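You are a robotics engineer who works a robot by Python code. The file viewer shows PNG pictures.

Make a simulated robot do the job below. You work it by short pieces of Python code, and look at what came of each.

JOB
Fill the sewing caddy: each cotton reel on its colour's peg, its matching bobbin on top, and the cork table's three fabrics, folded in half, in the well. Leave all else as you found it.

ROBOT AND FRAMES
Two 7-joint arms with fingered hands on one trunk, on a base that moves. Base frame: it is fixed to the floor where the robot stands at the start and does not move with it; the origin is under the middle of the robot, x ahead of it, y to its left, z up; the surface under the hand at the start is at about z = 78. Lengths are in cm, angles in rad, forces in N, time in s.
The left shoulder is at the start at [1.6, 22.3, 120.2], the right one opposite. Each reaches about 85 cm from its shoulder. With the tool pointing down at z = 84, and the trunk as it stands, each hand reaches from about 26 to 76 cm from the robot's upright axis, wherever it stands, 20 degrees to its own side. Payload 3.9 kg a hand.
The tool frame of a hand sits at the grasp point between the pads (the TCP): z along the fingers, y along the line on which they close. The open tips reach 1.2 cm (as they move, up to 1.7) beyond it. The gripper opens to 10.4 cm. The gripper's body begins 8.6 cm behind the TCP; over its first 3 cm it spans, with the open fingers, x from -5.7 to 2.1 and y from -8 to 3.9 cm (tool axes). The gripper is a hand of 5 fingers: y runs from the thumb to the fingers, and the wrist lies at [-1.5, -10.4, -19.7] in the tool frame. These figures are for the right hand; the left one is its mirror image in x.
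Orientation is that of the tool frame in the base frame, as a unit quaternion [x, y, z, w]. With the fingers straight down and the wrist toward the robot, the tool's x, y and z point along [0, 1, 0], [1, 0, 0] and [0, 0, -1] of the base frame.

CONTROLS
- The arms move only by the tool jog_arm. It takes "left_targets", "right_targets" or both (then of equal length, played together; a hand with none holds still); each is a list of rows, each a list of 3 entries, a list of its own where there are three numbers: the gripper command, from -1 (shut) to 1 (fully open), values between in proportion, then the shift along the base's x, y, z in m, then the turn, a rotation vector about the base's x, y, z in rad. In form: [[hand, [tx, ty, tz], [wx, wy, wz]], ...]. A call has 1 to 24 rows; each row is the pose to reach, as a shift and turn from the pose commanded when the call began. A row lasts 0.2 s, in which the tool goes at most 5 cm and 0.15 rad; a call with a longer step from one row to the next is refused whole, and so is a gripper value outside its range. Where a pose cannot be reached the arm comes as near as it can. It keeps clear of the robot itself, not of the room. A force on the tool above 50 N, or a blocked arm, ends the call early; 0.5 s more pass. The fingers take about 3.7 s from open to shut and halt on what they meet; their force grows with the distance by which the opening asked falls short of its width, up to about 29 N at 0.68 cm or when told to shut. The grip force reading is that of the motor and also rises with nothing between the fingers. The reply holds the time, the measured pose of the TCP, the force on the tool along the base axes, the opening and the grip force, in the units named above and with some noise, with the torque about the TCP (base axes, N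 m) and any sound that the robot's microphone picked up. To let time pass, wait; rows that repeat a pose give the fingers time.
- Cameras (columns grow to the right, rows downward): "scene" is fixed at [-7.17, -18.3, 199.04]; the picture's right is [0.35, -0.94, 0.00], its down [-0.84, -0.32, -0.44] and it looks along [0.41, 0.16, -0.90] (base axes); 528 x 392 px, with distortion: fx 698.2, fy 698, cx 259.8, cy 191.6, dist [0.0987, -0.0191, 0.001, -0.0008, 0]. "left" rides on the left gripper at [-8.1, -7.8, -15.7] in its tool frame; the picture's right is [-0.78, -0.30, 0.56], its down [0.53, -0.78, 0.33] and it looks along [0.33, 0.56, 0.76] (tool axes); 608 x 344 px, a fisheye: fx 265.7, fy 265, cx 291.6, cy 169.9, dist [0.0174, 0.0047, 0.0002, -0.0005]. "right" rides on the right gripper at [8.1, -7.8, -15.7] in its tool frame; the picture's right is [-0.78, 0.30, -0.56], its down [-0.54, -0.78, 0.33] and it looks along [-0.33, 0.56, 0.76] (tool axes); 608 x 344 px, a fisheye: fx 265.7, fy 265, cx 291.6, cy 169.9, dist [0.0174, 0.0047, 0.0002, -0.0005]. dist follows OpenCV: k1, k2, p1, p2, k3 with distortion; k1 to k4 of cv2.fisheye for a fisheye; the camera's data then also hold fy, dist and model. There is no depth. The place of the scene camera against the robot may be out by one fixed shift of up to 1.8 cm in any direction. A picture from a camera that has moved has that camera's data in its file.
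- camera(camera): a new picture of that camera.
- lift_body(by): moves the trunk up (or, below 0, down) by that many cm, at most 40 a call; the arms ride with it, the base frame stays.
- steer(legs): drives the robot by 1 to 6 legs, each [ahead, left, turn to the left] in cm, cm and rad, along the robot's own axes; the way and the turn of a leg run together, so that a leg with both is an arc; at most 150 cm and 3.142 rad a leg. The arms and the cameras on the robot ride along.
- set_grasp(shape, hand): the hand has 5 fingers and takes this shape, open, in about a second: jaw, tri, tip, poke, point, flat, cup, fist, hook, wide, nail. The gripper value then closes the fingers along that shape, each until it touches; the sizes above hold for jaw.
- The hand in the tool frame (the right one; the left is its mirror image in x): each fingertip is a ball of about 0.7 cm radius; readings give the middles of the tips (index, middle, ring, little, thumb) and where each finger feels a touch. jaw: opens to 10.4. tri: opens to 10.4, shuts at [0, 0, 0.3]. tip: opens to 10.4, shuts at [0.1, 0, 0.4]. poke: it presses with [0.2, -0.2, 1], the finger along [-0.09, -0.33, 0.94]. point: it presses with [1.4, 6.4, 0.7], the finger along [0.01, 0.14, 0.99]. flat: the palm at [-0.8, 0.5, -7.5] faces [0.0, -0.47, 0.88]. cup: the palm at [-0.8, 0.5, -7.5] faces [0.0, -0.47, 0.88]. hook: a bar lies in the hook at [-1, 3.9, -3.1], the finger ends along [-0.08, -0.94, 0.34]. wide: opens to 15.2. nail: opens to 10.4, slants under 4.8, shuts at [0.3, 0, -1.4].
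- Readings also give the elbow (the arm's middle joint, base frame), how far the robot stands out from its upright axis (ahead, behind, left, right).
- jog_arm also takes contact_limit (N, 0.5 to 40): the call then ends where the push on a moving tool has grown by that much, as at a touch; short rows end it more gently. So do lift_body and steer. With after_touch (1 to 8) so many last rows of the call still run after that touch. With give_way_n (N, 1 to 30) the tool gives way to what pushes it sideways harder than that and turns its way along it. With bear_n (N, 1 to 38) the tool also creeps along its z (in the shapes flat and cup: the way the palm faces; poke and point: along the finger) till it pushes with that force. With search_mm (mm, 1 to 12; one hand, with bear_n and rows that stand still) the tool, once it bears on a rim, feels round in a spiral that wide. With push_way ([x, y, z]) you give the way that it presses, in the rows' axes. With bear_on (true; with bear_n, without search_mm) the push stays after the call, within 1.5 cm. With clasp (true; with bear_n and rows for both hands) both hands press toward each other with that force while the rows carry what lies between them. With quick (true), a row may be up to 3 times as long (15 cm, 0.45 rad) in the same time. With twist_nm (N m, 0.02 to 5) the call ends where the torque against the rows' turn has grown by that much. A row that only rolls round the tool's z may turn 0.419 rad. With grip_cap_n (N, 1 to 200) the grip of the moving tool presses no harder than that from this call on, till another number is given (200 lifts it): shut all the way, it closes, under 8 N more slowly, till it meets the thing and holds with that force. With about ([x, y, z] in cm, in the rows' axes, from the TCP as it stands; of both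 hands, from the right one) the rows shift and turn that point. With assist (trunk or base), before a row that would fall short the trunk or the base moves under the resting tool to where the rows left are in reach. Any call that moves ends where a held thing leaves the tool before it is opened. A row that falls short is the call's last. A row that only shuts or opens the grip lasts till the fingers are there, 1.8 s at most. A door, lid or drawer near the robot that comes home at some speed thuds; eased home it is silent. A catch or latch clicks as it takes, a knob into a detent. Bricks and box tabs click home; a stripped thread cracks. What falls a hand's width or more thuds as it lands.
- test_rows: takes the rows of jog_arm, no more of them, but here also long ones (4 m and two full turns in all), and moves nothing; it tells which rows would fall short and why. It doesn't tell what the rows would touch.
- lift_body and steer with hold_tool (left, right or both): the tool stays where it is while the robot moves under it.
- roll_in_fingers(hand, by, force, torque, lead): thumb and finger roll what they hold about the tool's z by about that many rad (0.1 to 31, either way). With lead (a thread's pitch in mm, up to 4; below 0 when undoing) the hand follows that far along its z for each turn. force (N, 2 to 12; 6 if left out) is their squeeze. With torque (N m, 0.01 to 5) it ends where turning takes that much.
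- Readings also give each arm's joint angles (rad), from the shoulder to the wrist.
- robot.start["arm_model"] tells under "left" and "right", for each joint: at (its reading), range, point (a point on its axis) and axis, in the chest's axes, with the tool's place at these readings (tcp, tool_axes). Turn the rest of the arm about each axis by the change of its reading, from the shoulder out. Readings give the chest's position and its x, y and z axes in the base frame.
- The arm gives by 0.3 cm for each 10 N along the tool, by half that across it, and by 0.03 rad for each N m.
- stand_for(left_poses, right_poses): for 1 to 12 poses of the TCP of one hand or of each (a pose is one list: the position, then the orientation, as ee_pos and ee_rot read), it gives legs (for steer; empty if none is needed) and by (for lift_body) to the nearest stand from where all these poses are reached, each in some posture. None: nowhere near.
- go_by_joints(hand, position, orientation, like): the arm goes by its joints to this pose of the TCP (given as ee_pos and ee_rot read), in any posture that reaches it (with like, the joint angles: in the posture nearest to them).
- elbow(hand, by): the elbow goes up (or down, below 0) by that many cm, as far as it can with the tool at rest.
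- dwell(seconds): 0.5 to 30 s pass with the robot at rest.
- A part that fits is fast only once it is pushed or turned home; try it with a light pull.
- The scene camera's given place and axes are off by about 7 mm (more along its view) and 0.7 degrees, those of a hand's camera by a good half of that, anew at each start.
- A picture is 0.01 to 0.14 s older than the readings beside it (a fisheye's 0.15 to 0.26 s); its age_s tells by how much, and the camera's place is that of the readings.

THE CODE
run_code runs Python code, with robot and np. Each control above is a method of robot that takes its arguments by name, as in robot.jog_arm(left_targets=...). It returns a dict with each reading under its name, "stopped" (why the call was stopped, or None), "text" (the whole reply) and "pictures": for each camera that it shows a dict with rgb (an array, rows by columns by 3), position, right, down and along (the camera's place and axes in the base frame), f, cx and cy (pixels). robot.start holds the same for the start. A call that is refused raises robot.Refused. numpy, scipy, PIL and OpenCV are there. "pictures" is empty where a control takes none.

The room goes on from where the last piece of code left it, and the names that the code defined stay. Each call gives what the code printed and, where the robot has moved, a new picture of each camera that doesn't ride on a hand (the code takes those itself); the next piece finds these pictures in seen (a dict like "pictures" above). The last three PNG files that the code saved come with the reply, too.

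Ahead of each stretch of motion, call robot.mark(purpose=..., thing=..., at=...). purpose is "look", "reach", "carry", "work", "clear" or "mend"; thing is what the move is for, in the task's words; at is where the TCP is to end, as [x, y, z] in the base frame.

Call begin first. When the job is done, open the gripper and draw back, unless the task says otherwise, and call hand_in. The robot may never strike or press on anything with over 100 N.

Request:
begin()

```text
The code runs in /workdir/runs/start0.
time_s: 0.0
left_ee_pos: [45.97, 13.26, 93.95]
left_ee_rot: [0.708, 0.706, 0.001, 0.001]
left_force: [0.0, 0.0, 0.0]
left_torque: [0.0, 0.0, 0.0]
left_opening: 10.38
left_gripper_force: 0.0
left_shape: jaw
left_fingertips: [[-0.63, 5.79, 0.3], [1.02, 5.91, 0.43], [2.78, 6.05, -0.1], [4.33, 5.65, -1.95], [0.0, -5.87, 0.23]]
left_joint angles: [0.798, 0.579, -0.838, 2.087, 0.482, -1.703, 0.958]
left_elbow: [22.4, 39.0, 101.0]
right_ee_pos: [41.83, -22.19, 97.88]
right_ee_rot: [0.707, 0.708, -0.001, -0.001]
right_force: [0.0, 0.0, 0.0]
right_torque: [0.0, 0.0, 0.0]
right_opening: 10.38
right_gripper_force: 0.0
right_shape: jaw
right_fingertips: [[0.57, 5.78, 0.32], [-1.12, 5.91, 0.38], [-2.74, 5.86, 0.08], [-4.3, 5.72, -1.95], [0.01, -5.83, 0.19]]
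right_joint angles: [0.454, 0.318, -0.126, 2.286, 0.312, -2.007, 0.33]
right_elbow: [16.5, -32.3, 92.7]
trunk travel left (down, up): [-31.7, 7.5]
robot x, y, heading: [0.03, -0.11, 0.002]
stands out: [54.0, 36.0, 47.0, 39.0]
chest position: [-2.28, 0.0, 120.23]
chest axes: [[0.9997, 0.0, -0.0224], [0.0, 1.0, 0.0], [0.0224, 0.0, 0.9997]]
at 0 s; pictures: scene
```

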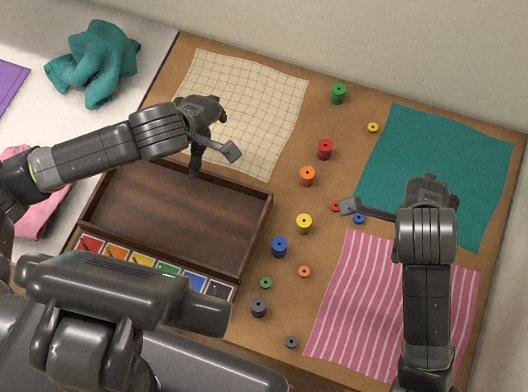

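```python
import numpy as np, cv2, json
from PIL import Image
print(robot.start.keys())
for k,v in robot.start.items():
    if k not in('pictures',): print(k, v if k!='text' else '')
def save(p,name,s=2):
    im=cv2.resize(p['rgb'],None,fx=s,fy=s,interpolation=cv2.INTER_CUBIC); Image.fromarray(im).save(name)
P={}
for c in ['scene','left','right']:
    r=robot.camera(camera=c); P[c]=r['pictures'][c]
    print({k:v for k,v in P[c].items() if k!='rgb'})
save(P['scene'],'s.png',3);save(P['left'],'l.png');save(P['right'],'r.png')
```

```text
dict_keys(['stopped', 'text', 'time_s', 'left_ee_pos', 'left_ee_rot', 'left_force', 'left_torque', 'left_opening', 'left_gripper_force', 'left_shape', 'left_fingertips', 'left_joint angles', 'left_elbow', 'right_ee_pos', 'right_ee_rot', 'right_force', 'right_torque', 'right_opening', 'right_gripper_force', 'right_shape', 'right_fingertips', 'right_joint angles', 'right_elbow', 'trunk travel left (down, up)', 'robot x, y, heading', 'stands out', 'chest position', 'chest axes', 'pictures', 'arm_model'])
stopped None
text 
time_s 0.0
left_ee_pos [45.97, 13.26, 93.95]
left_ee_rot [0.708, 0.706, 0.001, 0.001]
left_force [0.0, 0.0, 0.0]
left_torque [0.0, 0.0, 0.0]
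left_opening 10.38
left_gripper_force 0.0
left_shape jaw
left_fingertips [[-0.63, 5.79, 0.3], [1.02, 5.91, 0.43], [2.78, 6.05, -0.1], [4.33, 5.65, -1.95], [0.0, -5.87, 0.23]]
left_joint angles [0.798, 0.579, -0.838, 2.087, 0.482, -1.703, 0.958]
left_elbow [22.4, 39.0, 101.0]
right_ee_pos [41.83, -22.19, 97.88]
right_ee_rot [0.707, 0.708, -0.001, -0.001]
right_force [0.0, 0.0, 0.0]
right_torque [0.0, 0.0, 0.0]
right_opening 10.38
right_gripper_force 0.0
right_shape jaw
right_fingertips [[0.57, 5.78, 0.32], [-1.12, 5.91, 0.38], [-2.74, 5.86, 0.08], [-4.3, 5.72, -1.95], [0.01, -5.83, 0.19]]
right_joint angles [0.454, 0.318, -0.126, 2.286, 0.312, -2.007, 0.33]
right_elbow [16.5, -32.3, 92.7]
trunk travel left (down, up) [-31.7, 7.5]
robot x, y, heading [0.03, -0.11, 0.002]
stands out [54.0, 36.0, 47.0, 39.0]
chest position [-2.28, 0.0, 120.23]
chest axes [[0.9997, 0.0, -0.0224], [0.0, 1.0, 0.0], [0.0224, 0.0, 0.9997]]
arm_model {'left': {'at': [0.79796, 0.57927, -0.83846, 2.08776, 0.48119, -1.70344, 0.95819], 'range': [[-1.15192, 2.96706], [-0.40143, 2.56563], [-2.56563, 2.56563], [0.03491, 2.51327], [-2.86234, 2.86234], [-2.00713, 2.00713], [-3.00197, 3.00197]], 'point': [[3.91, 15.35, 0.06], [3.91, 22.3, 0.06], [9.8, 27.68, -5.68], [25.07, 38.99, -18.67], [30.37, 31.48, -15.06], [37.82, 14.79, -5.64], [41.24, 14.78, -9.95]], 'axis': [[0.0, -1.0, 0.0], [0.6976, 0.0, 0.7165], [-0.5996, -0.5474, 0.5838], [-0.2565, -0.5595, -0.7881], [-0.3626, 0.8116, -0.4581], [-0.6421, -0.5739, -0.5083], [-0.6215, 0.0015, 0.7834]], 'slides': [False, False, False, False, False, False, False], 'tcp': [48.75, 13.26, -25.1], 'tool_axes': [[0.002, 1.0, -0.0003], [0.9997, -0.002, 0.0249], [0.0249, -0.0004, -0.9997]]}, 'right': {'at': [0.45466, 0.318, -0.12531, 2.28638, 0.31276, -2.00765, 0.33022],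 'range': [[-1.15192, 2.96706], [-0.40143, 2.56563], [-2.56563, 2.56563], [0.03491, 2.51327], [-2.86234, 2.86234], [-2.00713, 2.00713], [-3.00197, 3.00197]], 'point': [[3.91, -15.35, 0.06], [3.91, -22.31, 0.06], [8.01, -25.38, -8.32], [19.41, -32.31, -27.08], [25.21, -29.78, -19.5], [33.67, -23.72, -1.76], [37.07, -23.71, -6.09]], 'axis': [[0.0, -1.0, 0.0], [-0.8981, 0.0, -0.4398], [0.4178, -0.3127, -0.853], [-0.0243, -0.9424, 0.3336], [0.4114, 0.2947, 0.8625], [0.2573, -0.9453, 0.2003], [0.6181, 0.0017, -0.7861]], 'slides': [False, False, False, False, False, False, False], 'tcp': [44.52, -22.19, -21.27], 'tool_axes': [[-0.0025, 1.0, 0.0002], [0.9998, 0.0025, 0.0206], [0.0206, 0.0002, -0.9998]]}}
{'position': array([ -7.17, -18.3 , 199.04]), 'right': array([ 0.3519, -0.936 ,  0.    ]), 'down': array([-0.8393, -0.3155, -0.4427]), 'along': array([ 0.4144,  0.1558, -0.8966]), 'f': 698.2, 'cx': 259.8, 'cy': 191.6, 'fy': 698.0, 'dist': array([ 0.0987, -0.0191,  0.001 , -0.0008,  0.    ]), 'model': 'radial', 'age_s': 0.067}
{'position': array([ 38.12,   5.19, 109.69]), 'right': array([-0.2965, -0.7755, -0.5573]), 'down': array([-0.775 ,  0.5364, -0.3342]), 'along': array([ 0.5581,  0.3327, -0.7601]), 'f': 265.7, 'cx': 291.6, 'cy': 169.9, 'fy': 265.0, 'dist': array([ 0.0174,  0.0047,  0.0002, -0.0005]), 'model': 'fisheye', 'age_s': 0.171}
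{'position': array([ 34.01, -14.21, 113.57]), 'right': array([ 0.2994, -0.7757,  0.5556]), 'down': array([-0.7764, -0.5365, -0.3306]), 'along': array([ 0.5545, -0.3325, -0.7629]), 'f': 265.7, 'cx': 291.6, 'cy': 169.9, 'fy': 265.0, 'dist': array([ 0.0174,  0.0047,  0.0002, -0.0005]), 'model': 'fisheye', 'age_s': 0.181}
at 0 s; pictures: s.png, l.png, r.png
```

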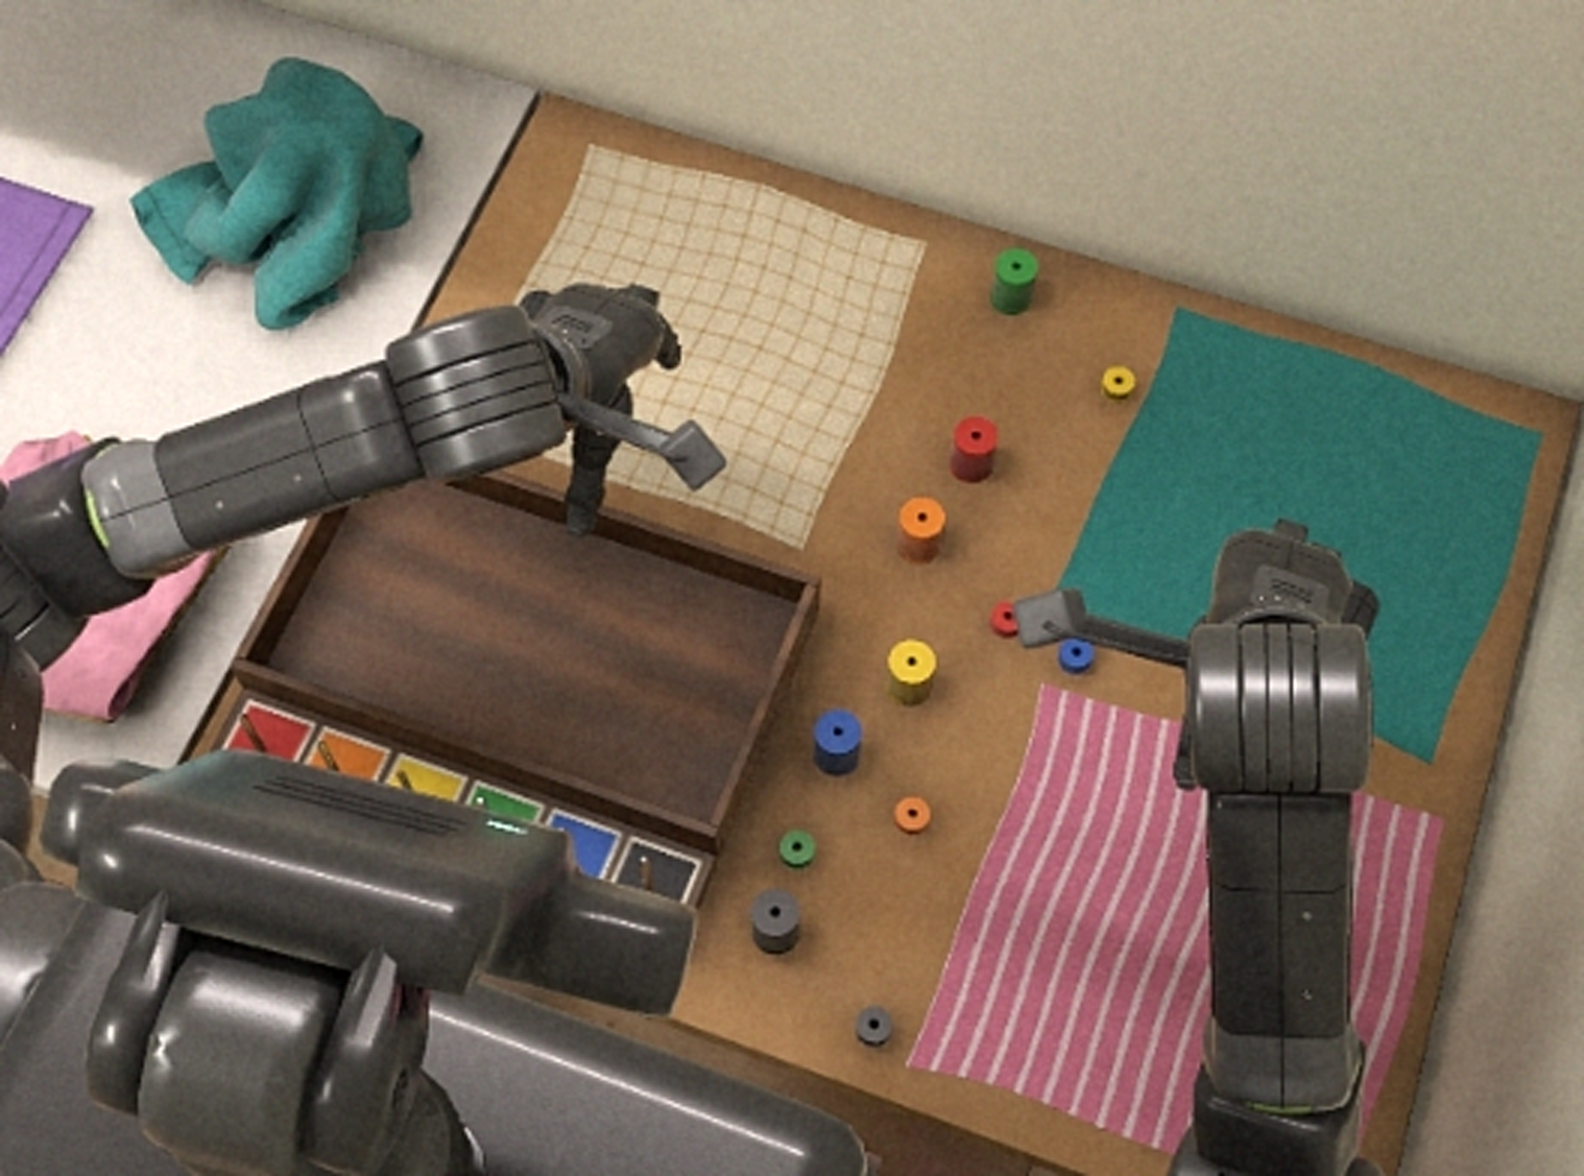

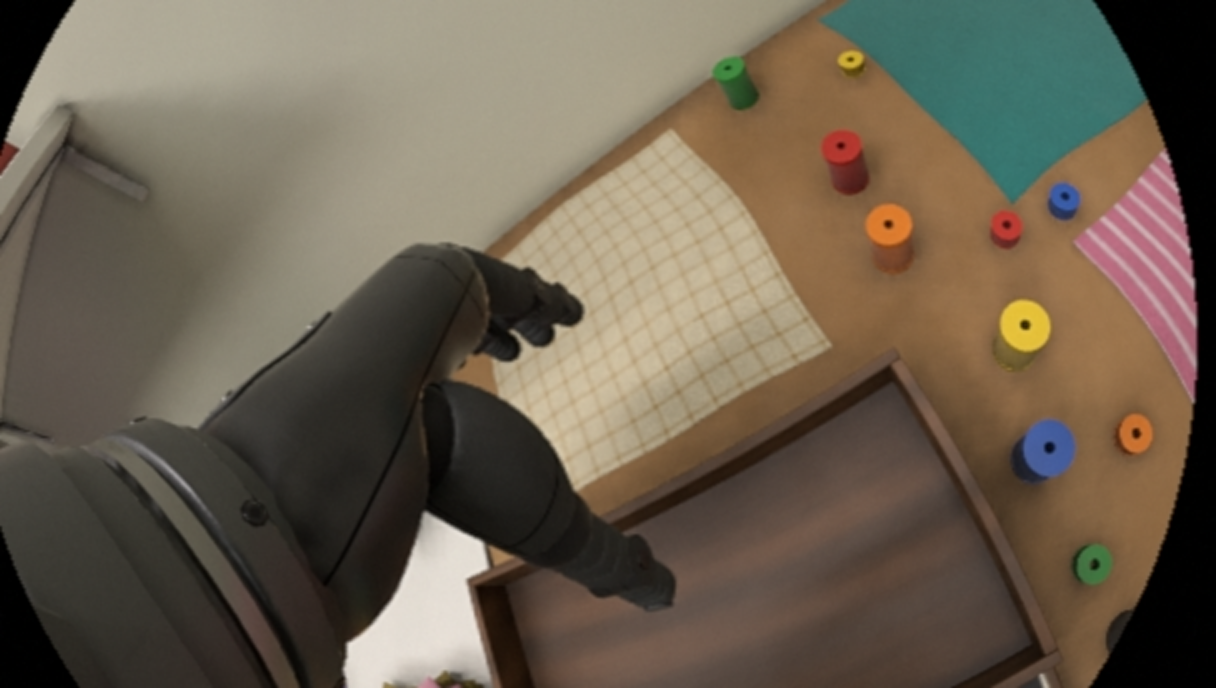

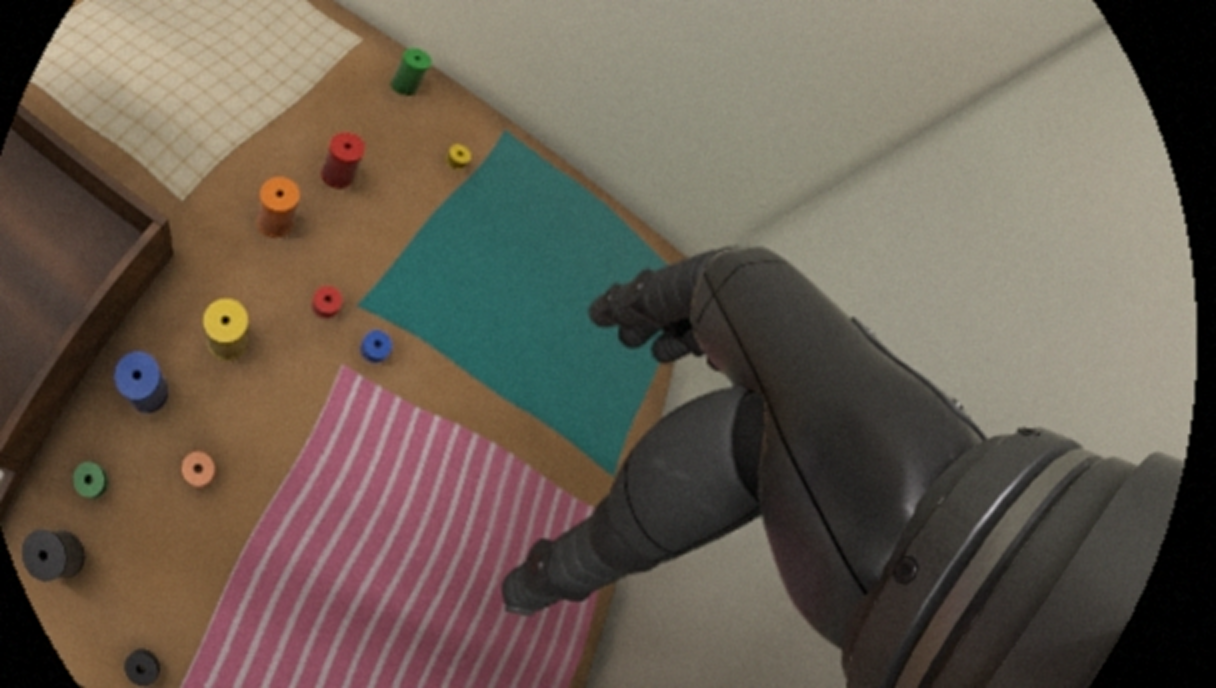

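```python
from scipy.spatial.transform import Rotation as Rot
from scipy.optimize import least_squares
def grab(c,n=4):
    ims=[]
    for i in range(n):
        p=robot.camera(camera=c)['pictures'][c]; ims.append(p['rgb'].astype(np.float32))
    p=dict(p); p['rgb']=np.clip(np.mean(ims,0),0,255).astype(np.uint8); p['f32']=np.mean(ims,0); p['name']=c
    return p
def KD(p): return np.array([[p['f'],0,p['cx']],[0,p['fy'],p['cy']],[0,0,1.]]),np.array(p['dist'],float)
def Rc(p):
    R=np.array([p['right'],p['down'],p['along']],float).T
    u,s,vt=np.linalg.svd(R); return u@vt
def ray(p,uv):
    K,D=KD(p); uv=np.array(uv,float).reshape(-1,1,2)
    if p['model']=='fisheye':
        x=(uv[:,0,0]-K[0,2])/K[0,0]; y=(uv[:,0,1]-K[1,2])/K[1,1]; td=np.hypot(x,y); t=td.copy()
        for i in range(20): t=td/(1+D[0]*t**2+D[1]*t**4+D[2]*t**6+D[3]*t**8)
        s=np.sin(t)/np.maximum(td,1e-9); d=np.c_[x*s,y*s,np.cos(t)]
    else:
        n=cv2.undistortPoints(uv,K,D).reshape(-1,2); d=np.c_[n,np.ones(len(n))]
    d=d@Rc(p).T; return d/np.linalg.norm(d,axis=1,keepdims=True)
def proj(p,X):
    K,D=KD(p); X=np.array(X,float).reshape(-1,3); c=(X-p['position'])@Rc(p)
    if p['model']=='fisheye':
        r=np.hypot(c[:,0],c[:,1]); t=np.arctan2(r,c[:,2]); td=t*(1+D[0]*t**2+D[1]*t**4+D[2]*t**6+D[3]*t**8)
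        s=td/np.maximum(r,1e-9); return np.c_[K[0,0]*c[:,0]*s+K[0,2],K[1,1]*c[:,1]*s+K[1,2]]
    x=c[:,0]/c[:,2];y=c[:,1]/c[:,2];r2=x*x+y*y;k=1+D[0]*r2+D[1]*r2**2+D[4]*r2**3
    return np.c_[K[0,0]*(x*k+2*D[2]*x*y+D[3]*(r2+2*x*x))+K[0,2],K[1,1]*(y*k+D[2]*(r2+2*y*y)+2*D[3]*x*y)+K[1,2]]
def onz(p,uv,z):
    d=ray(p,uv); t=(z-p['position'][2])/d[:,2]; return p['position']+d*t[:,None]
def tri(obs):
    A=np.zeros((3,3));b=np.zeros(3)
    for p,uv in obs:
        d=ray(p,uv)[0]; M=np.eye(3)-np.outer(d,d); A+=M;b+=M@p['position']
    X=np.linalg.solve(A,b); return X,[np.round(proj(p,X)[0]-np.array(uv),1) for p,uv in obs]
def ortho(p,x0,x1,y0,y1,z,s=12,grid=5):
    # up=+x, left=+y
    H=int((x1-x0)*s);W=int((y1-y0)*s)
    xs=x1-(np.arange(H)+.5)/s; ys=y1-(np.arange(W)+.5)/s
    Y,X=np.meshgrid(ys,xs); uv=proj(p,np.c_[X.ravel(),Y.ravel(),np.full(X.size,z)]).astype(np.float32)
    im=cv2.remap(p['rgb'],uv[:,0].reshape(H,W),uv[:,1].reshape(H,W),cv2.INTER_CUBIC)
    if grid:
        o=im.copy()
        for x in np.arange(np.ceil(x0/grid)*grid,x1,grid):
            r=int((x1-x)*s); cv2.line(o,(0,r),(W,r),(255,255,255),1)
        for y in np.arange(np.ceil(y0/grid)*grid,y1,grid):
            c=int((y1-y)*s); cv2.line(o,(c,0),(c,H),(255,255,255),1)
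        im=cv2.addWeighted(im,.75,o,.25,0)
        for x in np.arange(np.ceil(x0/grid)*grid,x1,grid): cv2.putText(im,'%g'%x,(2,int((x1-x)*s)-2),0,.45,(0,255,255),1)
        for y in np.arange(np.ceil(y0/grid)*grid,y1,grid): cv2.putText(im,'%g'%y,(int((y1-y)*s)+2,12),0,.45,(0,255,255),1)
    return im
def sv(im,name): Image.fromarray(im).save(name)
def hole(p,uv,r=2.5,it=4):
    g=p.get('f32',p['rgb'].astype(np.float32)).max(2); u,v=uv
    for i in range(it):
        uu,vv=np.meshgrid(np.arange(int(round(u))-6,int(round(u))+7),np.arange(int(round(v))-6,int(round(v))+7))
        uu=np.clip(uu,0,g.shape[1]-1);vv=np.clip(vv,0,g.shape[0]-1)
        d=np.hypot(uu-u,vv-v); G=g[vv,uu]; bg=np.median(G[(d>r)&(d<r+1.5)])
        w=np.clip(bg-G-0.15*(bg-G[d<r].min()),0,None)*(d<r+.3)
        if w.sum()<=0: break
        u=(w*uu).sum()/w.sum(); v=(w*vv).sum()/w.sum()
    return np.array([u,v])
S0=grab('scene',12);L0=grab('left',8);R0=grab('right',8)
px={ # scene(x3), left(x2), right(x2)
'Rgreen':((1016,267),(728,68),(417,58)),'Rred':((976,436),(841,146),(348,146)),'Rorange':((922,517),(888,224),(280,194)),
'Ryellow':((912,661),(1025,325),(225,320)),'Rblue':((838,732),(1049,448),(137,375)),'Rgrey':((775,912),None,(43,555)),
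'Byellow':((1119,381),(851,60),(460,154)),'Bred':((1008,617),(1007,225),(328,299)),'Bblue':((1077,653),(1065,197),(378,344)),
'Borange':((912,814),(1136,433),(198,468)),'Bgreen':((797,847),(1095,564),(88,479)),'Bgrey':((873,1024),None,(140,669))}
OBS={}
for k,(a,b,c) in px.items():
    o=[(S0,hole(S0,(np.array(a)+.5)/3-.5,2))]
    if b: o.append((L0,hole(L0,(np.array(b)+.5)/2-.5,3)))
    o.append((R0,hole(R0,(np.array(c)+.5)/2-.5,3)))
    OBS[k]=o
    X,e=tri(o); print(k,X.round(2),e, tri(o[1:])[0].round(2) if b else '')
sv(ortho(S0,10,85,-55,55,78),'s.png');sv(ortho(L0,10,85,-55,55,78),'l.png');sv(ortho(R0,10,85,-55,55,78),'r.png')
```

```text
Rgreen [74.82 -3.34 80.27] [array([-5.7,  0.7]), array([-0.1, -0.5]), array([5.5, 1.6])] [72.69 -2.84 81.73]
Rred [61.1  -5.   80.38] [array([-5.9,  1.1]), array([ 0.1, -1.6]), array([6. , 1.3])] [59.94 -4.43 81.42]
Rorange [53.92 -3.7  80.72] [array([-6.2,  1.4]), array([ 1.2, -2.9]), array([5.9, 0.5])] [53.27 -3.16 81.24]
Ryellow [44.14 -6.39 80.88] [array([-6.3,  1.4]), array([ 2.1, -4. ]), array([5.7, 0. ])] [43.8  -5.83 80.99]
Rblue [38.12 -3.76 81.31] [array([-6.2,  0.9]), array([ 4.4, -4.8]), array([ 4.6, -0.7])] [37.89 -3.2  80.88]
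Rgrey [26.42 -4.97 83.38] [array([-2. , -1.9]), array([2.8, 3.8])] 
Byellow [ 70.66 -12.44  77.06] [array([-5. ,  0.6]), array([-1.2, -0.1]), array([5.4, 2.1])] [ 68.51 -11.52  78.94]
Bred [ 50.74 -10.91  77.57] [array([-6.3,  1.6]), array([-0.2, -2.8]), array([6.3, 1.2])] [ 49.98 -10.17  78.52]
Bblue [ 49.96 -15.76  77.34] [array([-5.5,  1.7]), array([-1.3, -2.3]), array([5.9, 1.3])] [ 49.17 -14.91  78.48]
Borange [35.79 -9.47 78.3 ] [array([-6.3,  1.2]), array([ 2.7, -4.6]), array([ 4.9, -0.1])] [35.52 -8.93 78.17]
Bgreen [31.33 -3.71 78.8 ] [array([-6. ,  0.4]), array([ 5.1, -4.5]), array([ 3.6, -0.8])] [31.01 -3.16 78.09]
Bgrey [ 23.08 -11.94  80.05] [array([-3.7, -1.8]), array([5.3, 3.3])]
at 0 s; pictures: s.png, l.png, r.png
```

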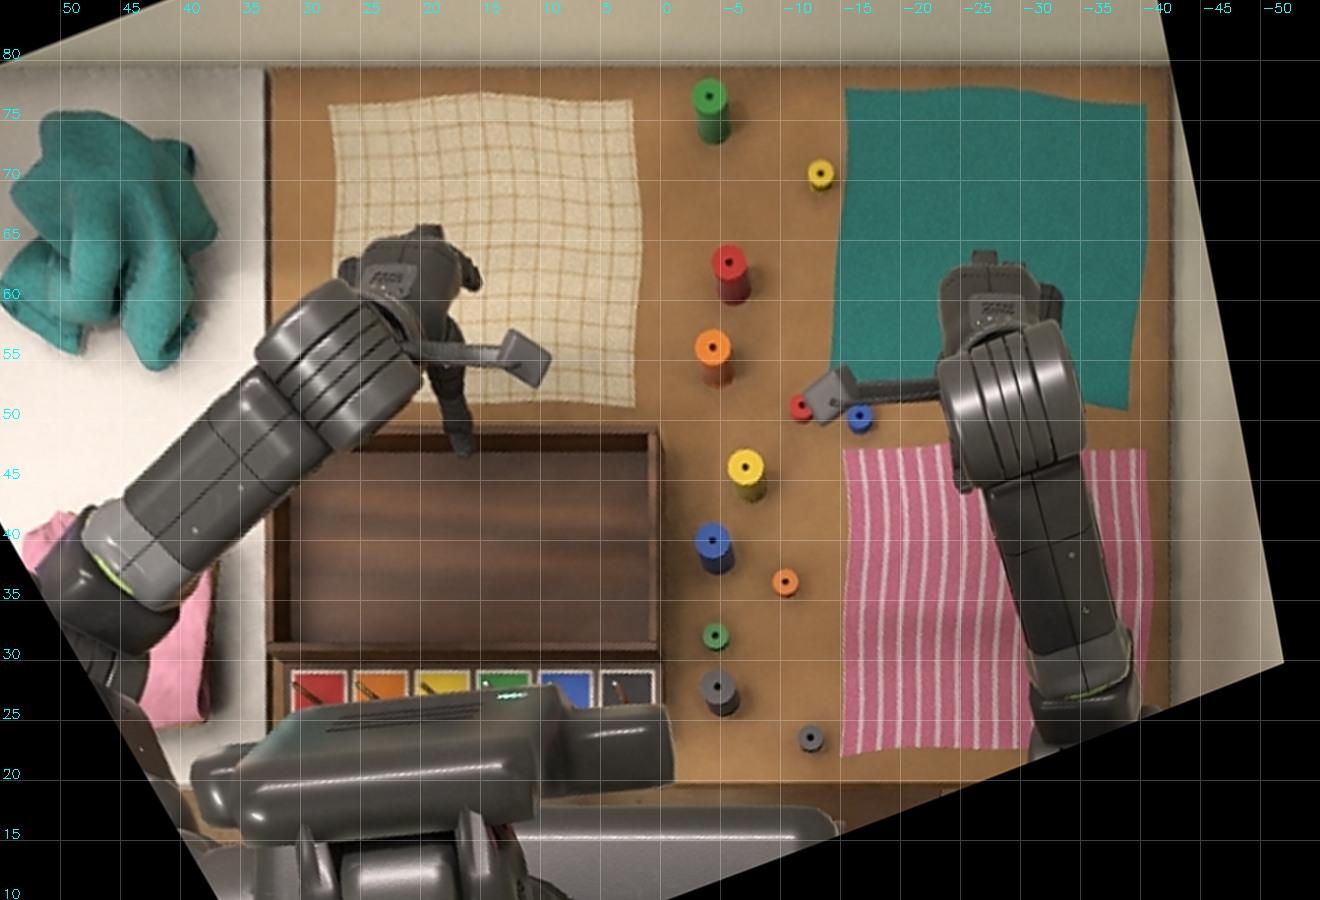

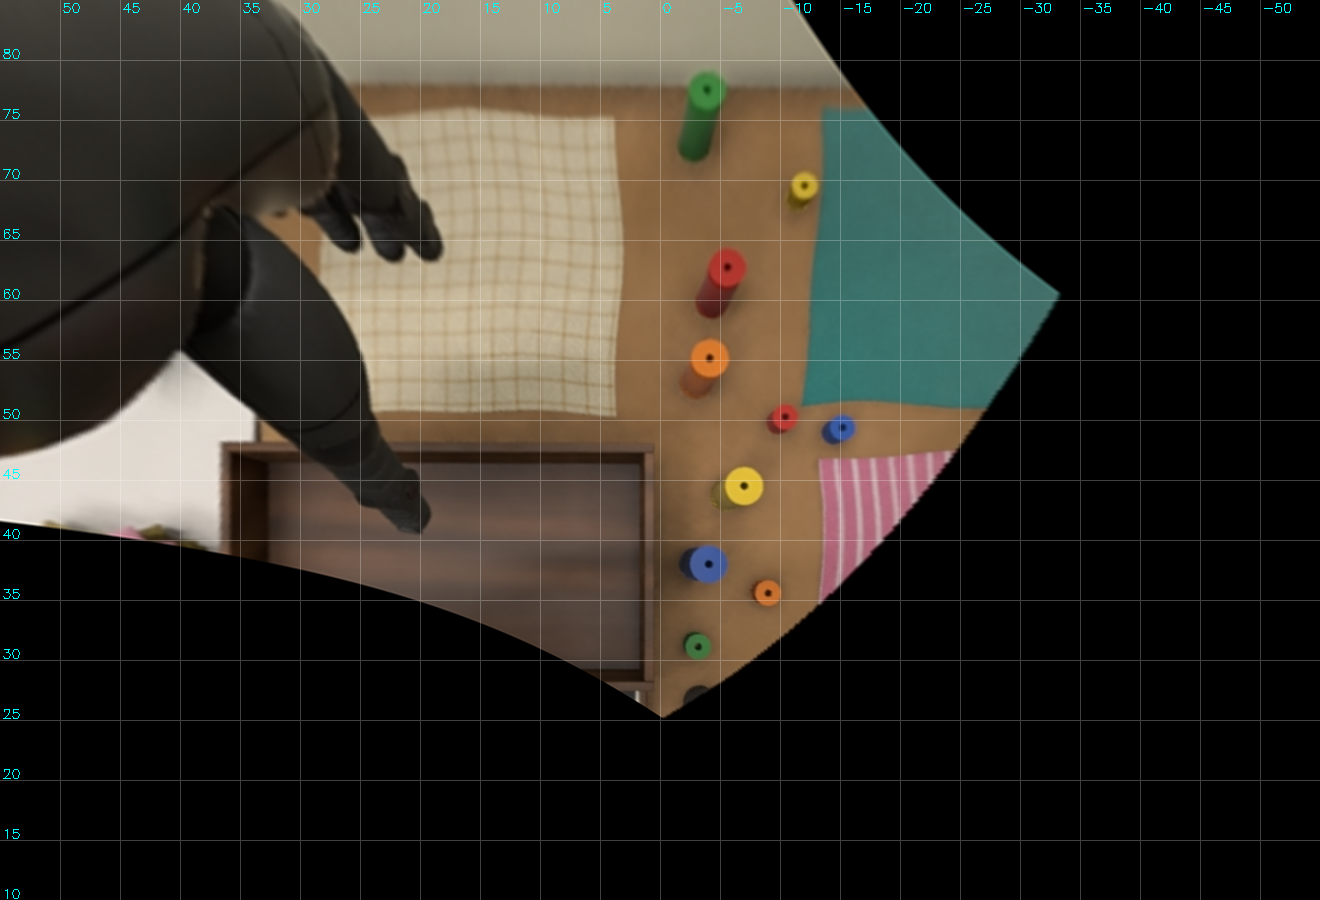

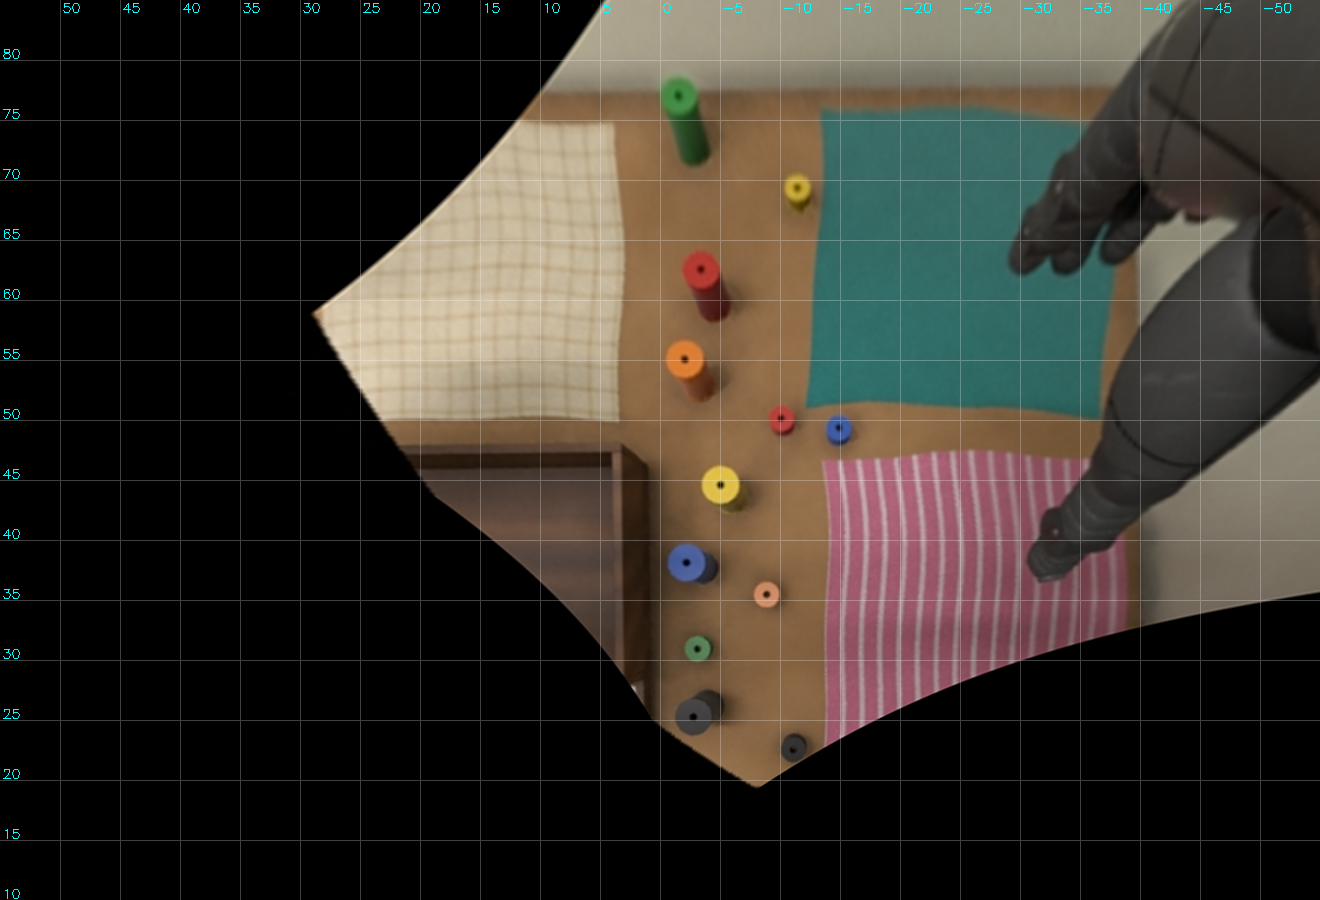

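```python
def crop(p,u0,v0,u1,v1,s=8,gain=1.0,gamma=1.0):
    im=p.get('f32',p['rgb'].astype(np.float32))[max(v0,0):v1,max(u0,0):u1]
    im=255*(np.clip(im*gain,0,255)/255)**gamma
    return np.clip(cv2.resize(im.astype(np.float32),None,fx=s,fy=s,interpolation=cv2.INTER_CUBIC),0,255).astype(np.uint8)
sv(crop(S0,65,215,255,320,8,1.2,.8),'s.png')
sv(crop(R0,0,60,220,344,5,1.2,.8),'r.png')
sv(crop(L0,400,60,608,344,5,1.2,.8),'l.png')
AM=robot.start['arm_model']
def fk_chest(h,q,full=False):
    m=AM[h]; R=np.eye(3);t=np.zeros(3); pts=[];axs=[]
    for i in range(7):
        a=np.array(m['axis'][i]);a=a/np.linalg.norm(a);p=np.array(m['point'][i])
        pts.append(R@p+t);axs.append(R@a)
        Ri=Rot.from_rotvec(a*(q[i]-m['at'][i])).as_matrix(); t=R@(p-Ri@p)+t; R=R@Ri
    pos=R@np.array(m['tcp'])+t; Rt=R@np.array(m['tool_axes']).T
    return (pos,Rt,np.array(pts),np.array(axs)) if full else (pos,Rt)
def fk(h,q,st):
    C=np.array(st['chest axes']).T; c=np.array(st['chest position'])
    pos,Rt,pts,axs=fk_chest(h,q,True); return C@pos+c,C@Rt,pts@C.T+c
for h in('left','right'):
    a=fk(h,robot.start[h+'_joint angles'],robot.start);print(a[0].round(2),a[1].round(3),a[2].round(1))
print(robot.start['text'])
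```

```text
[45.9  13.25 94.04] [[ 0.002  1.     0.002]
 [ 1.    -0.002 -0.001]
 [-0.001  0.002 -1.   ]] [[  1.6  15.4 120.2]
 [  1.6  22.3 120.2]
 [  7.4  27.7 114.3]
 [ 22.4  39.  101. ]
 [ 27.8  31.5 104.5]
 [ 35.4  14.8 113.7]
 [ 38.7  14.8 109.4]]
[ 41.75 -22.18  97.93] [[-0.003  1.    -0.002]
 [ 1.     0.003 -0.   ]
 [-0.    -0.002 -1.   ]] [[  1.6 -15.4 120.2]
 [  1.6 -22.3 120.2]
 [  5.5 -25.4 111.7]
 [ 16.5 -32.3  92.7]
 [ 22.5 -29.8 100.2]
 [ 31.3 -23.7 117.7]
 [ 34.6 -23.7 113.3]]
time_s: 0.0
left_ee_pos: [45.97, 13.26, 93.95]
left_ee_rot: [0.708, 0.706, 0.001, 0.001]
left_force: [0.0, 0.0, 0.0]
left_torque: [0.0, 0.0, 0.0]
left_opening: 10.38
left_gripper_force: 0.0
left_shape: jaw
left_fingertips: [[-0.63, 5.79, 0.3], [1.02, 5.91, 0.43], [2.78, 6.05, -0.1], [4.33, 5.65, -1.95], [0.0, -5.87, 0.23]]
left_joint angles: [0.798, 0.579, -0.838, 2.087, 0.482, -1.703, 0.958]
left_elbow: [22.4, 39.0, 101.0]
right_ee_pos: [41.83, -22.19, 97.88]
right_ee_rot: [0.707, 0.708, -0.001, -0.001]
right_force: [0.0, 0.0, 0.0]
right_torque: [0.0, 0.0, 0.0]
right_opening: 10.38
right_gripper_force: 0.0
right_shape: jaw
right_fingertips: [[0.57, 5.78, 0.32], [-1.12, 5.91, 0.38], [-2.74, 5.86, 0.08], [-4.3, 5.72, -1.95], [0.01, -5.83, 0.19]]
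right_joint angles: [0.454, 0.318, -0.126, 2.286, 0.312, -2.007, 0.33]
right_elbow: [16.5, -32.3, 92.7]
trunk travel left (down, up): [-31.7, 7.5]
robot x, y, heading: [0.03, -0.11, 0.002]
stands out: [54.0, 36.0, 47.0, 39.0]
chest position: [-2.28, 0.0, 120.23]
chest axes: [[0.9997, 0.0, -0.0224], [0.0, 1.0, 0.0], [0.0224, 0.0, 0.9997]]
at 0 s; pictures: s.png, r.png, l.png
```

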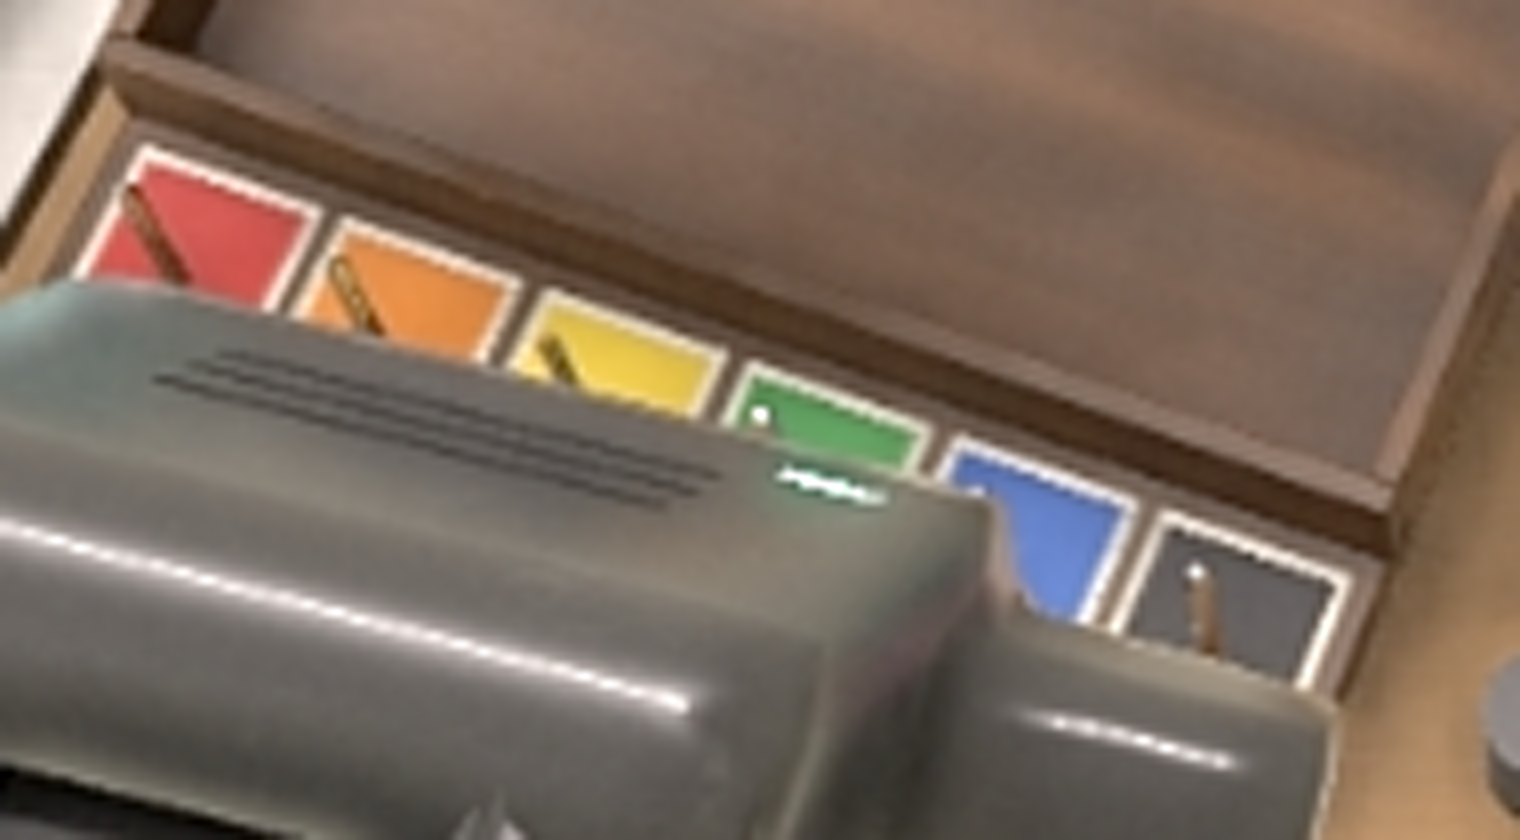

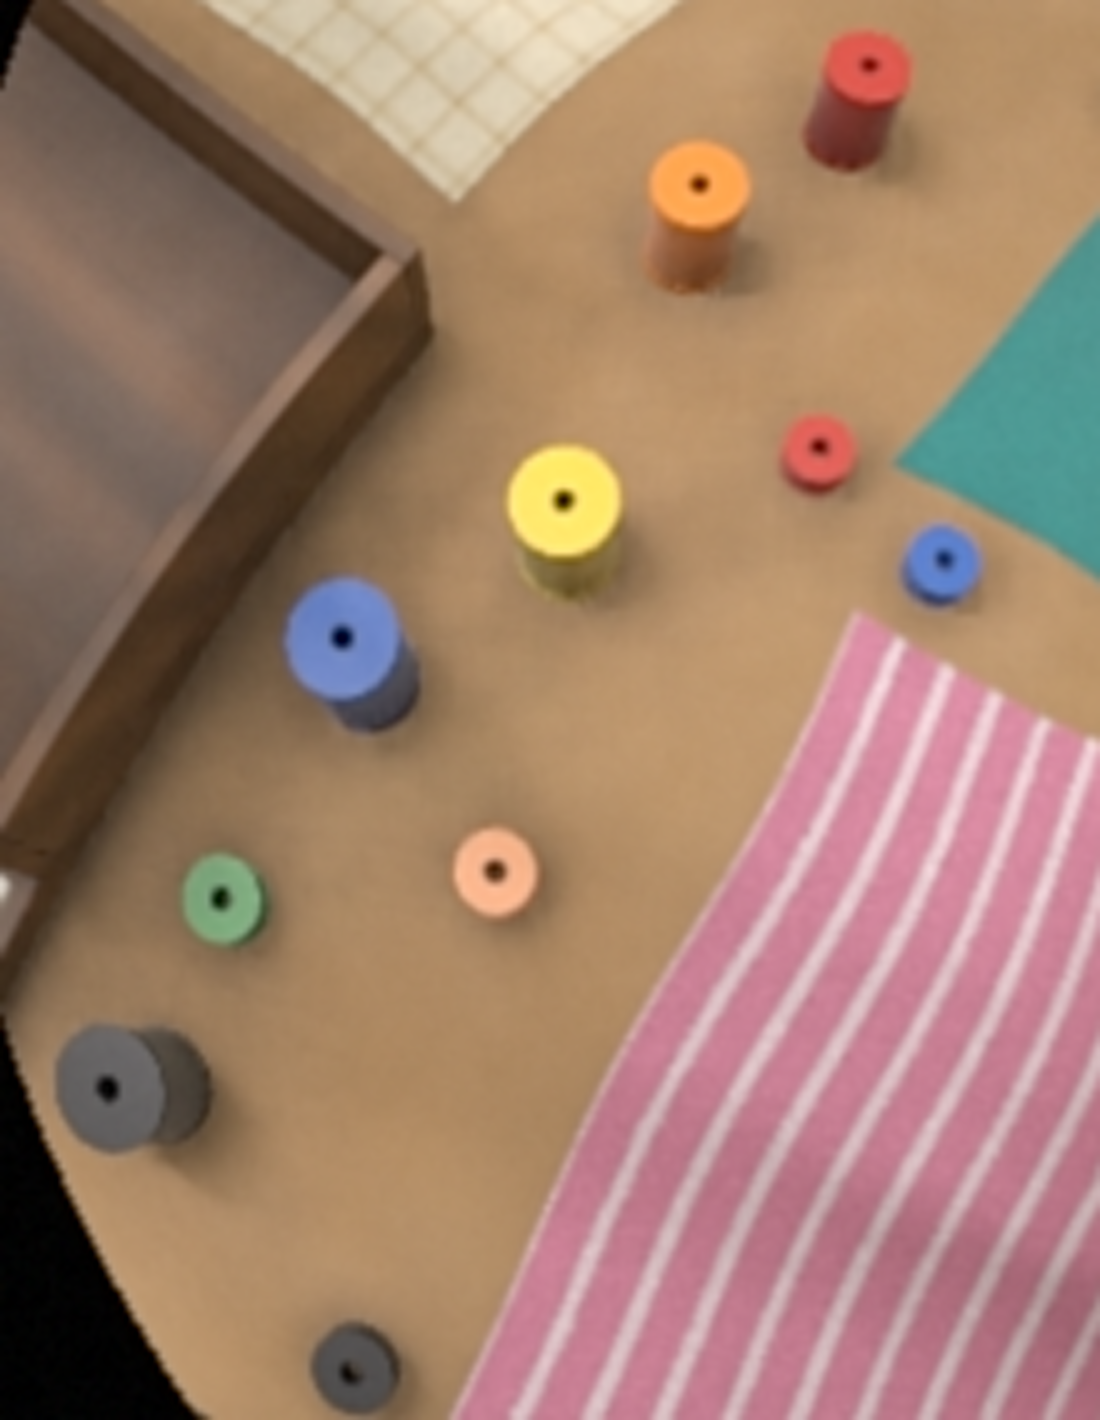

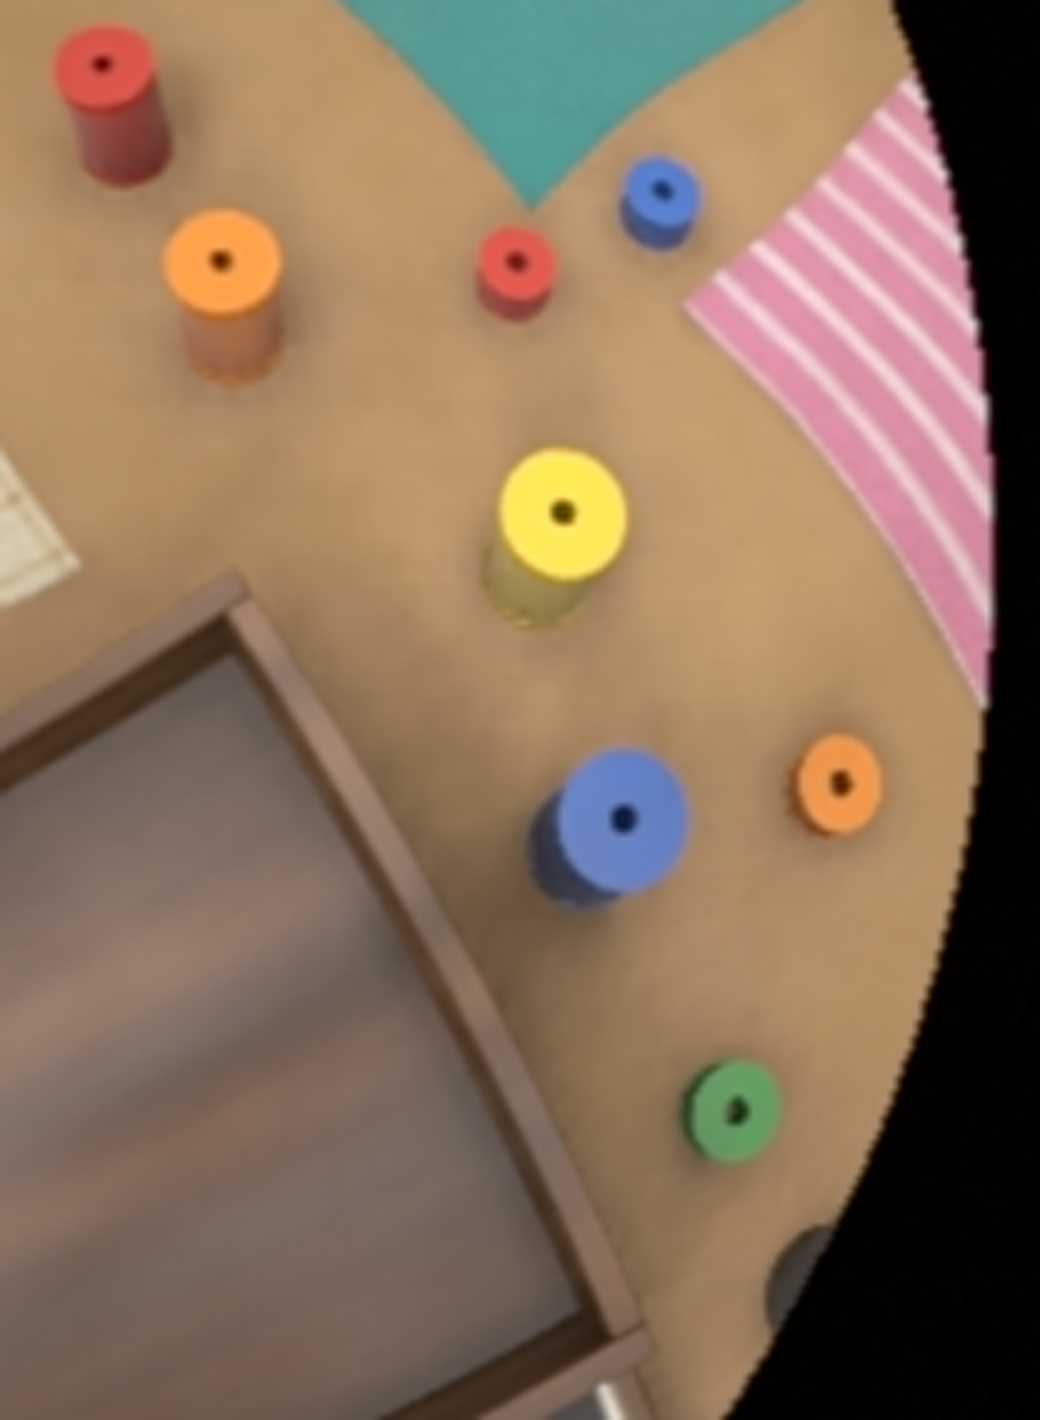

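```python
RD=np.array([[0,1,0],[1,0,0],[0,0,-1.]]).T
def Ry(yaw,pitch=0,roll=0):
    # yaw about base z (deg); pitch>0: finger tips lean forward (along tool +y)
    return Rot.from_euler('z',yaw,degrees=True).as_matrix()@Rot.from_euler('y',-pitch,degrees=True).as_matrix()@Rot.from_euler('x',roll,degrees=True).as_matrix()@RD
def quat(R): return Rot.from_matrix(R).as_quat().tolist()
ST=robot.start
def ik(h,pos,R,q0,st=None,dz=0,margin=0.03):
    st=st or ST
    C=np.array(st['chest axes']).T; c=np.array(st['chest position'])+[0,0,dz]
    p=C.T@(np.array(pos,float)-c); Rr=C.T@R; rg=np.array(AM[h]['range']);lo=rg[:,0]+margin;hi=rg[:,1]-margin
    q0=np.clip(q0,lo+1e-3,hi-1e-3)
    def f(q):
        a,b=fk_chest(h,q); return np.r_[a-p,30*Rot.from_matrix(b@Rr.T).as_rotvec(),0.02*(q-q0)]
    r=least_squares(f,q0,bounds=(lo,hi),max_nfev=40); return r.x,np.linalg.norm(r.fun[:6])
def rowto(h,pos,R,st=None,g=1):
    st=st or ST
    return [g,((np.array(pos)-st[h+'_ee_pos'])/100).tolist(),(Rot.from_matrix(R)*Rot.from_quat(st[h+'_ee_rot']).inv()).as_rotvec().tolist()]
import time
t=time.time()
for h,yaws in(('left',(0,-30,-45,-60,-90,-110)),('right',(0,30,45,60,90,110))):
  for yaw in yaws:
    s=''
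    for pos in [(25.7,4,90),(25.7,14,90),(25.7,29,90),(25.7,29,82),(26,-4,80),(23,-11,78.5),(38,-3,80),(60,-4,80),(72.5,-3,80)]:
        r=robot.test_rows(**{h+'_targets':[rowto(h,pos,Ry(yaw))]})
        s+=' | '+r['text'][:40].replace('\n',' ')
    print(h,yaw,s)
print(r, time.time()-t)
```

```text
left 0  | every row is in reach left fingertips at | left hand would fall short: row 1 (row 1 | left hand would fall short: row 1 (row 1 | every row is in reach left fingertips at | every row is in reach left fingertips at | every row is in reach left fingertips at | every row is in reach left fingertips at | every row is in reach left fingertips at | left hand would fall short: row 1 (row 1
left -30  | left hand would fall short: row 1 (row 1 | left hand would fall short: row 1 (row 1 | left hand would fall short: row 1 (row 1 | every row is in reach left fingertips at | every row is in reach left fingertips at | every row is in reach left fingertips at | every row is in reach left fingertips at | every row is in reach left fingertips at | left hand would fall short: row 1 (row 1
left -45  | left hand would fall short: row 1 (row 1 | left hand would fall short: row 1 (row 1 | every row is in reach left fingertips at | every row is in reach left fingertips at | every row is in reach left fingertips at | every row is in reach left fingertips at | every row is in reach left fingertips at | every row is in reach left fingertips at | left hand would fall short: row 1 (row 1
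left -60  | every row is in reach left fingertips at | left hand would fall short: row 1 (row 1 | every row is in reach left fingertips at | every row is in reach left fingertips at | every row is in reach left fingertips at | every row is in reach left fingertips at | every row is in reach left fingertips at | every row is in reach left fingertips at | left hand would fall short: row 1 (row 1
left -90  | every row is in reach left fingertips at | every row is in reach left fingertips at | every row is in reach left fingertips at | every row is in reach left fingertips at | every row is in reach left fingertips at | every row is in reach left fingertips at | every row is in reach left fingertips at | left hand would fall short: row 1 (row 1 | left hand would fall short: row 1 (row 1
left -110  | every row is in reach left fingertips at | every row is in reach left fingertips at | every row is in reach left fingertips at | every row is in reach left fingertips at | every row is in reach left fingertips at | every row is in reach left fingertips at | every row is in reach left fingertips at | left hand would fall short: row 1 (row 1 | left hand would fall short: row 1 (row 1
right 0  | every row is in reach right fingertips a | every row is in reach right fingertips a | right hand would fall short: row 1 (row  | right hand would fall short: row 1 (row  | every row is in reach right fingertips a | every row is in reach right fingertips a | every row is in reach right fingertips a | every row is in reach right fingertips a | right hand would fall short: row 1 (row 
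right 30  | every row is in reach right fingertips a | every row is in reach right fingertips a | right hand would fall short: row 1 (row  | right hand would fall short: row 1 (row  | every row is in reach right fingertips a | every row is in reach right fingertips a | every row is in reach right fingertips a | every row is in reach right fingertips a | right hand would fall short: row 1 (row 
right 45  | every row is in reach right fingertips a | every row is in reach right fingertips a | every row is in reach right fingertips a | right hand would fall short: row 1 (row  | every row is in reach right fingertips a | every row is in reach right fingertips a | every row is in reach right fingertips a | every row is in reach right fingertips a | right hand would fall short: row 1 (row 
right 60  | every row is in reach right fingertips a | every row is in reach right fingertips a | every row is in reach right fingertips a | every row is in reach right fingertips a | every row is in reach right fingertips a | every row is in reach right fingertips a | every row is in reach right fingertips a | every row is in reach right fingertips a | right hand would fall short: row 1 (row 
right 90  | every row is in reach right fingertips a | every row is in reach right fingertips a | right hand would fall short: row 1 (row  | every row is in reach right fingertips a | every row is in reach right fingertips a | every row is in reach right fingertips a | every row is in reach right fingertips a | right hand would fall short: row 1 (row  | right hand would fall short: row 1 (row 
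right 110  | every row is in reach right fingertips a | every row is in reach right fingertips a | right hand would fall short: row 1 (row  | every row is in reach right fingertips a | every row is in reach right fingertips a | every row is in reach right fingertips a | every row is in reach right fingertips a | right hand would fall short: row 1 (row  | right hand would fall short: row 1 (row 
{'stopped': None, 'text': 'right hand would fall short: row 1 (row 1: the arm is stretched; short by 11.8 cm and 0.559 rad; no clear posture reaches the last pose from here; it does with the base 10.0 cm ahead and 0.0 to the left and the trunk moved by -30.0; with assist the robot looks for a place from which the rows are in reach)\nright fingertips at the last pose, as now bent (base frame): [[69.9, 2.2, 79.8], [71.4, 2.9, 79.7], [73.0, 3.5, 80.1], [74.5, 3.8, 82.0], [74.4, -8.5, 79.9]]', 'right hand would fall short': 'row 1 (row 1: the arm is stretched; short by 11.8 cm and 0.559 rad; no clear posture reaches the last pose from here; it does with the base 10.0 cm ahead and 0.0 to the left and the trunk moved by -30.0; with assist the robot looks for a place from which the rows are in reach)', 'right fingertips at the last pose, as now bent (base frame)': [[69.9, 2.2, 79.8], [71.4, 2.9, 79.7], [73.0, 3.5, 80.1], [74.5, 3.8, 82.0], [74.4, -8.5, 79.9]], 'pictures': {}} 10.70171046257019
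at 0 s; pictures: scene
```

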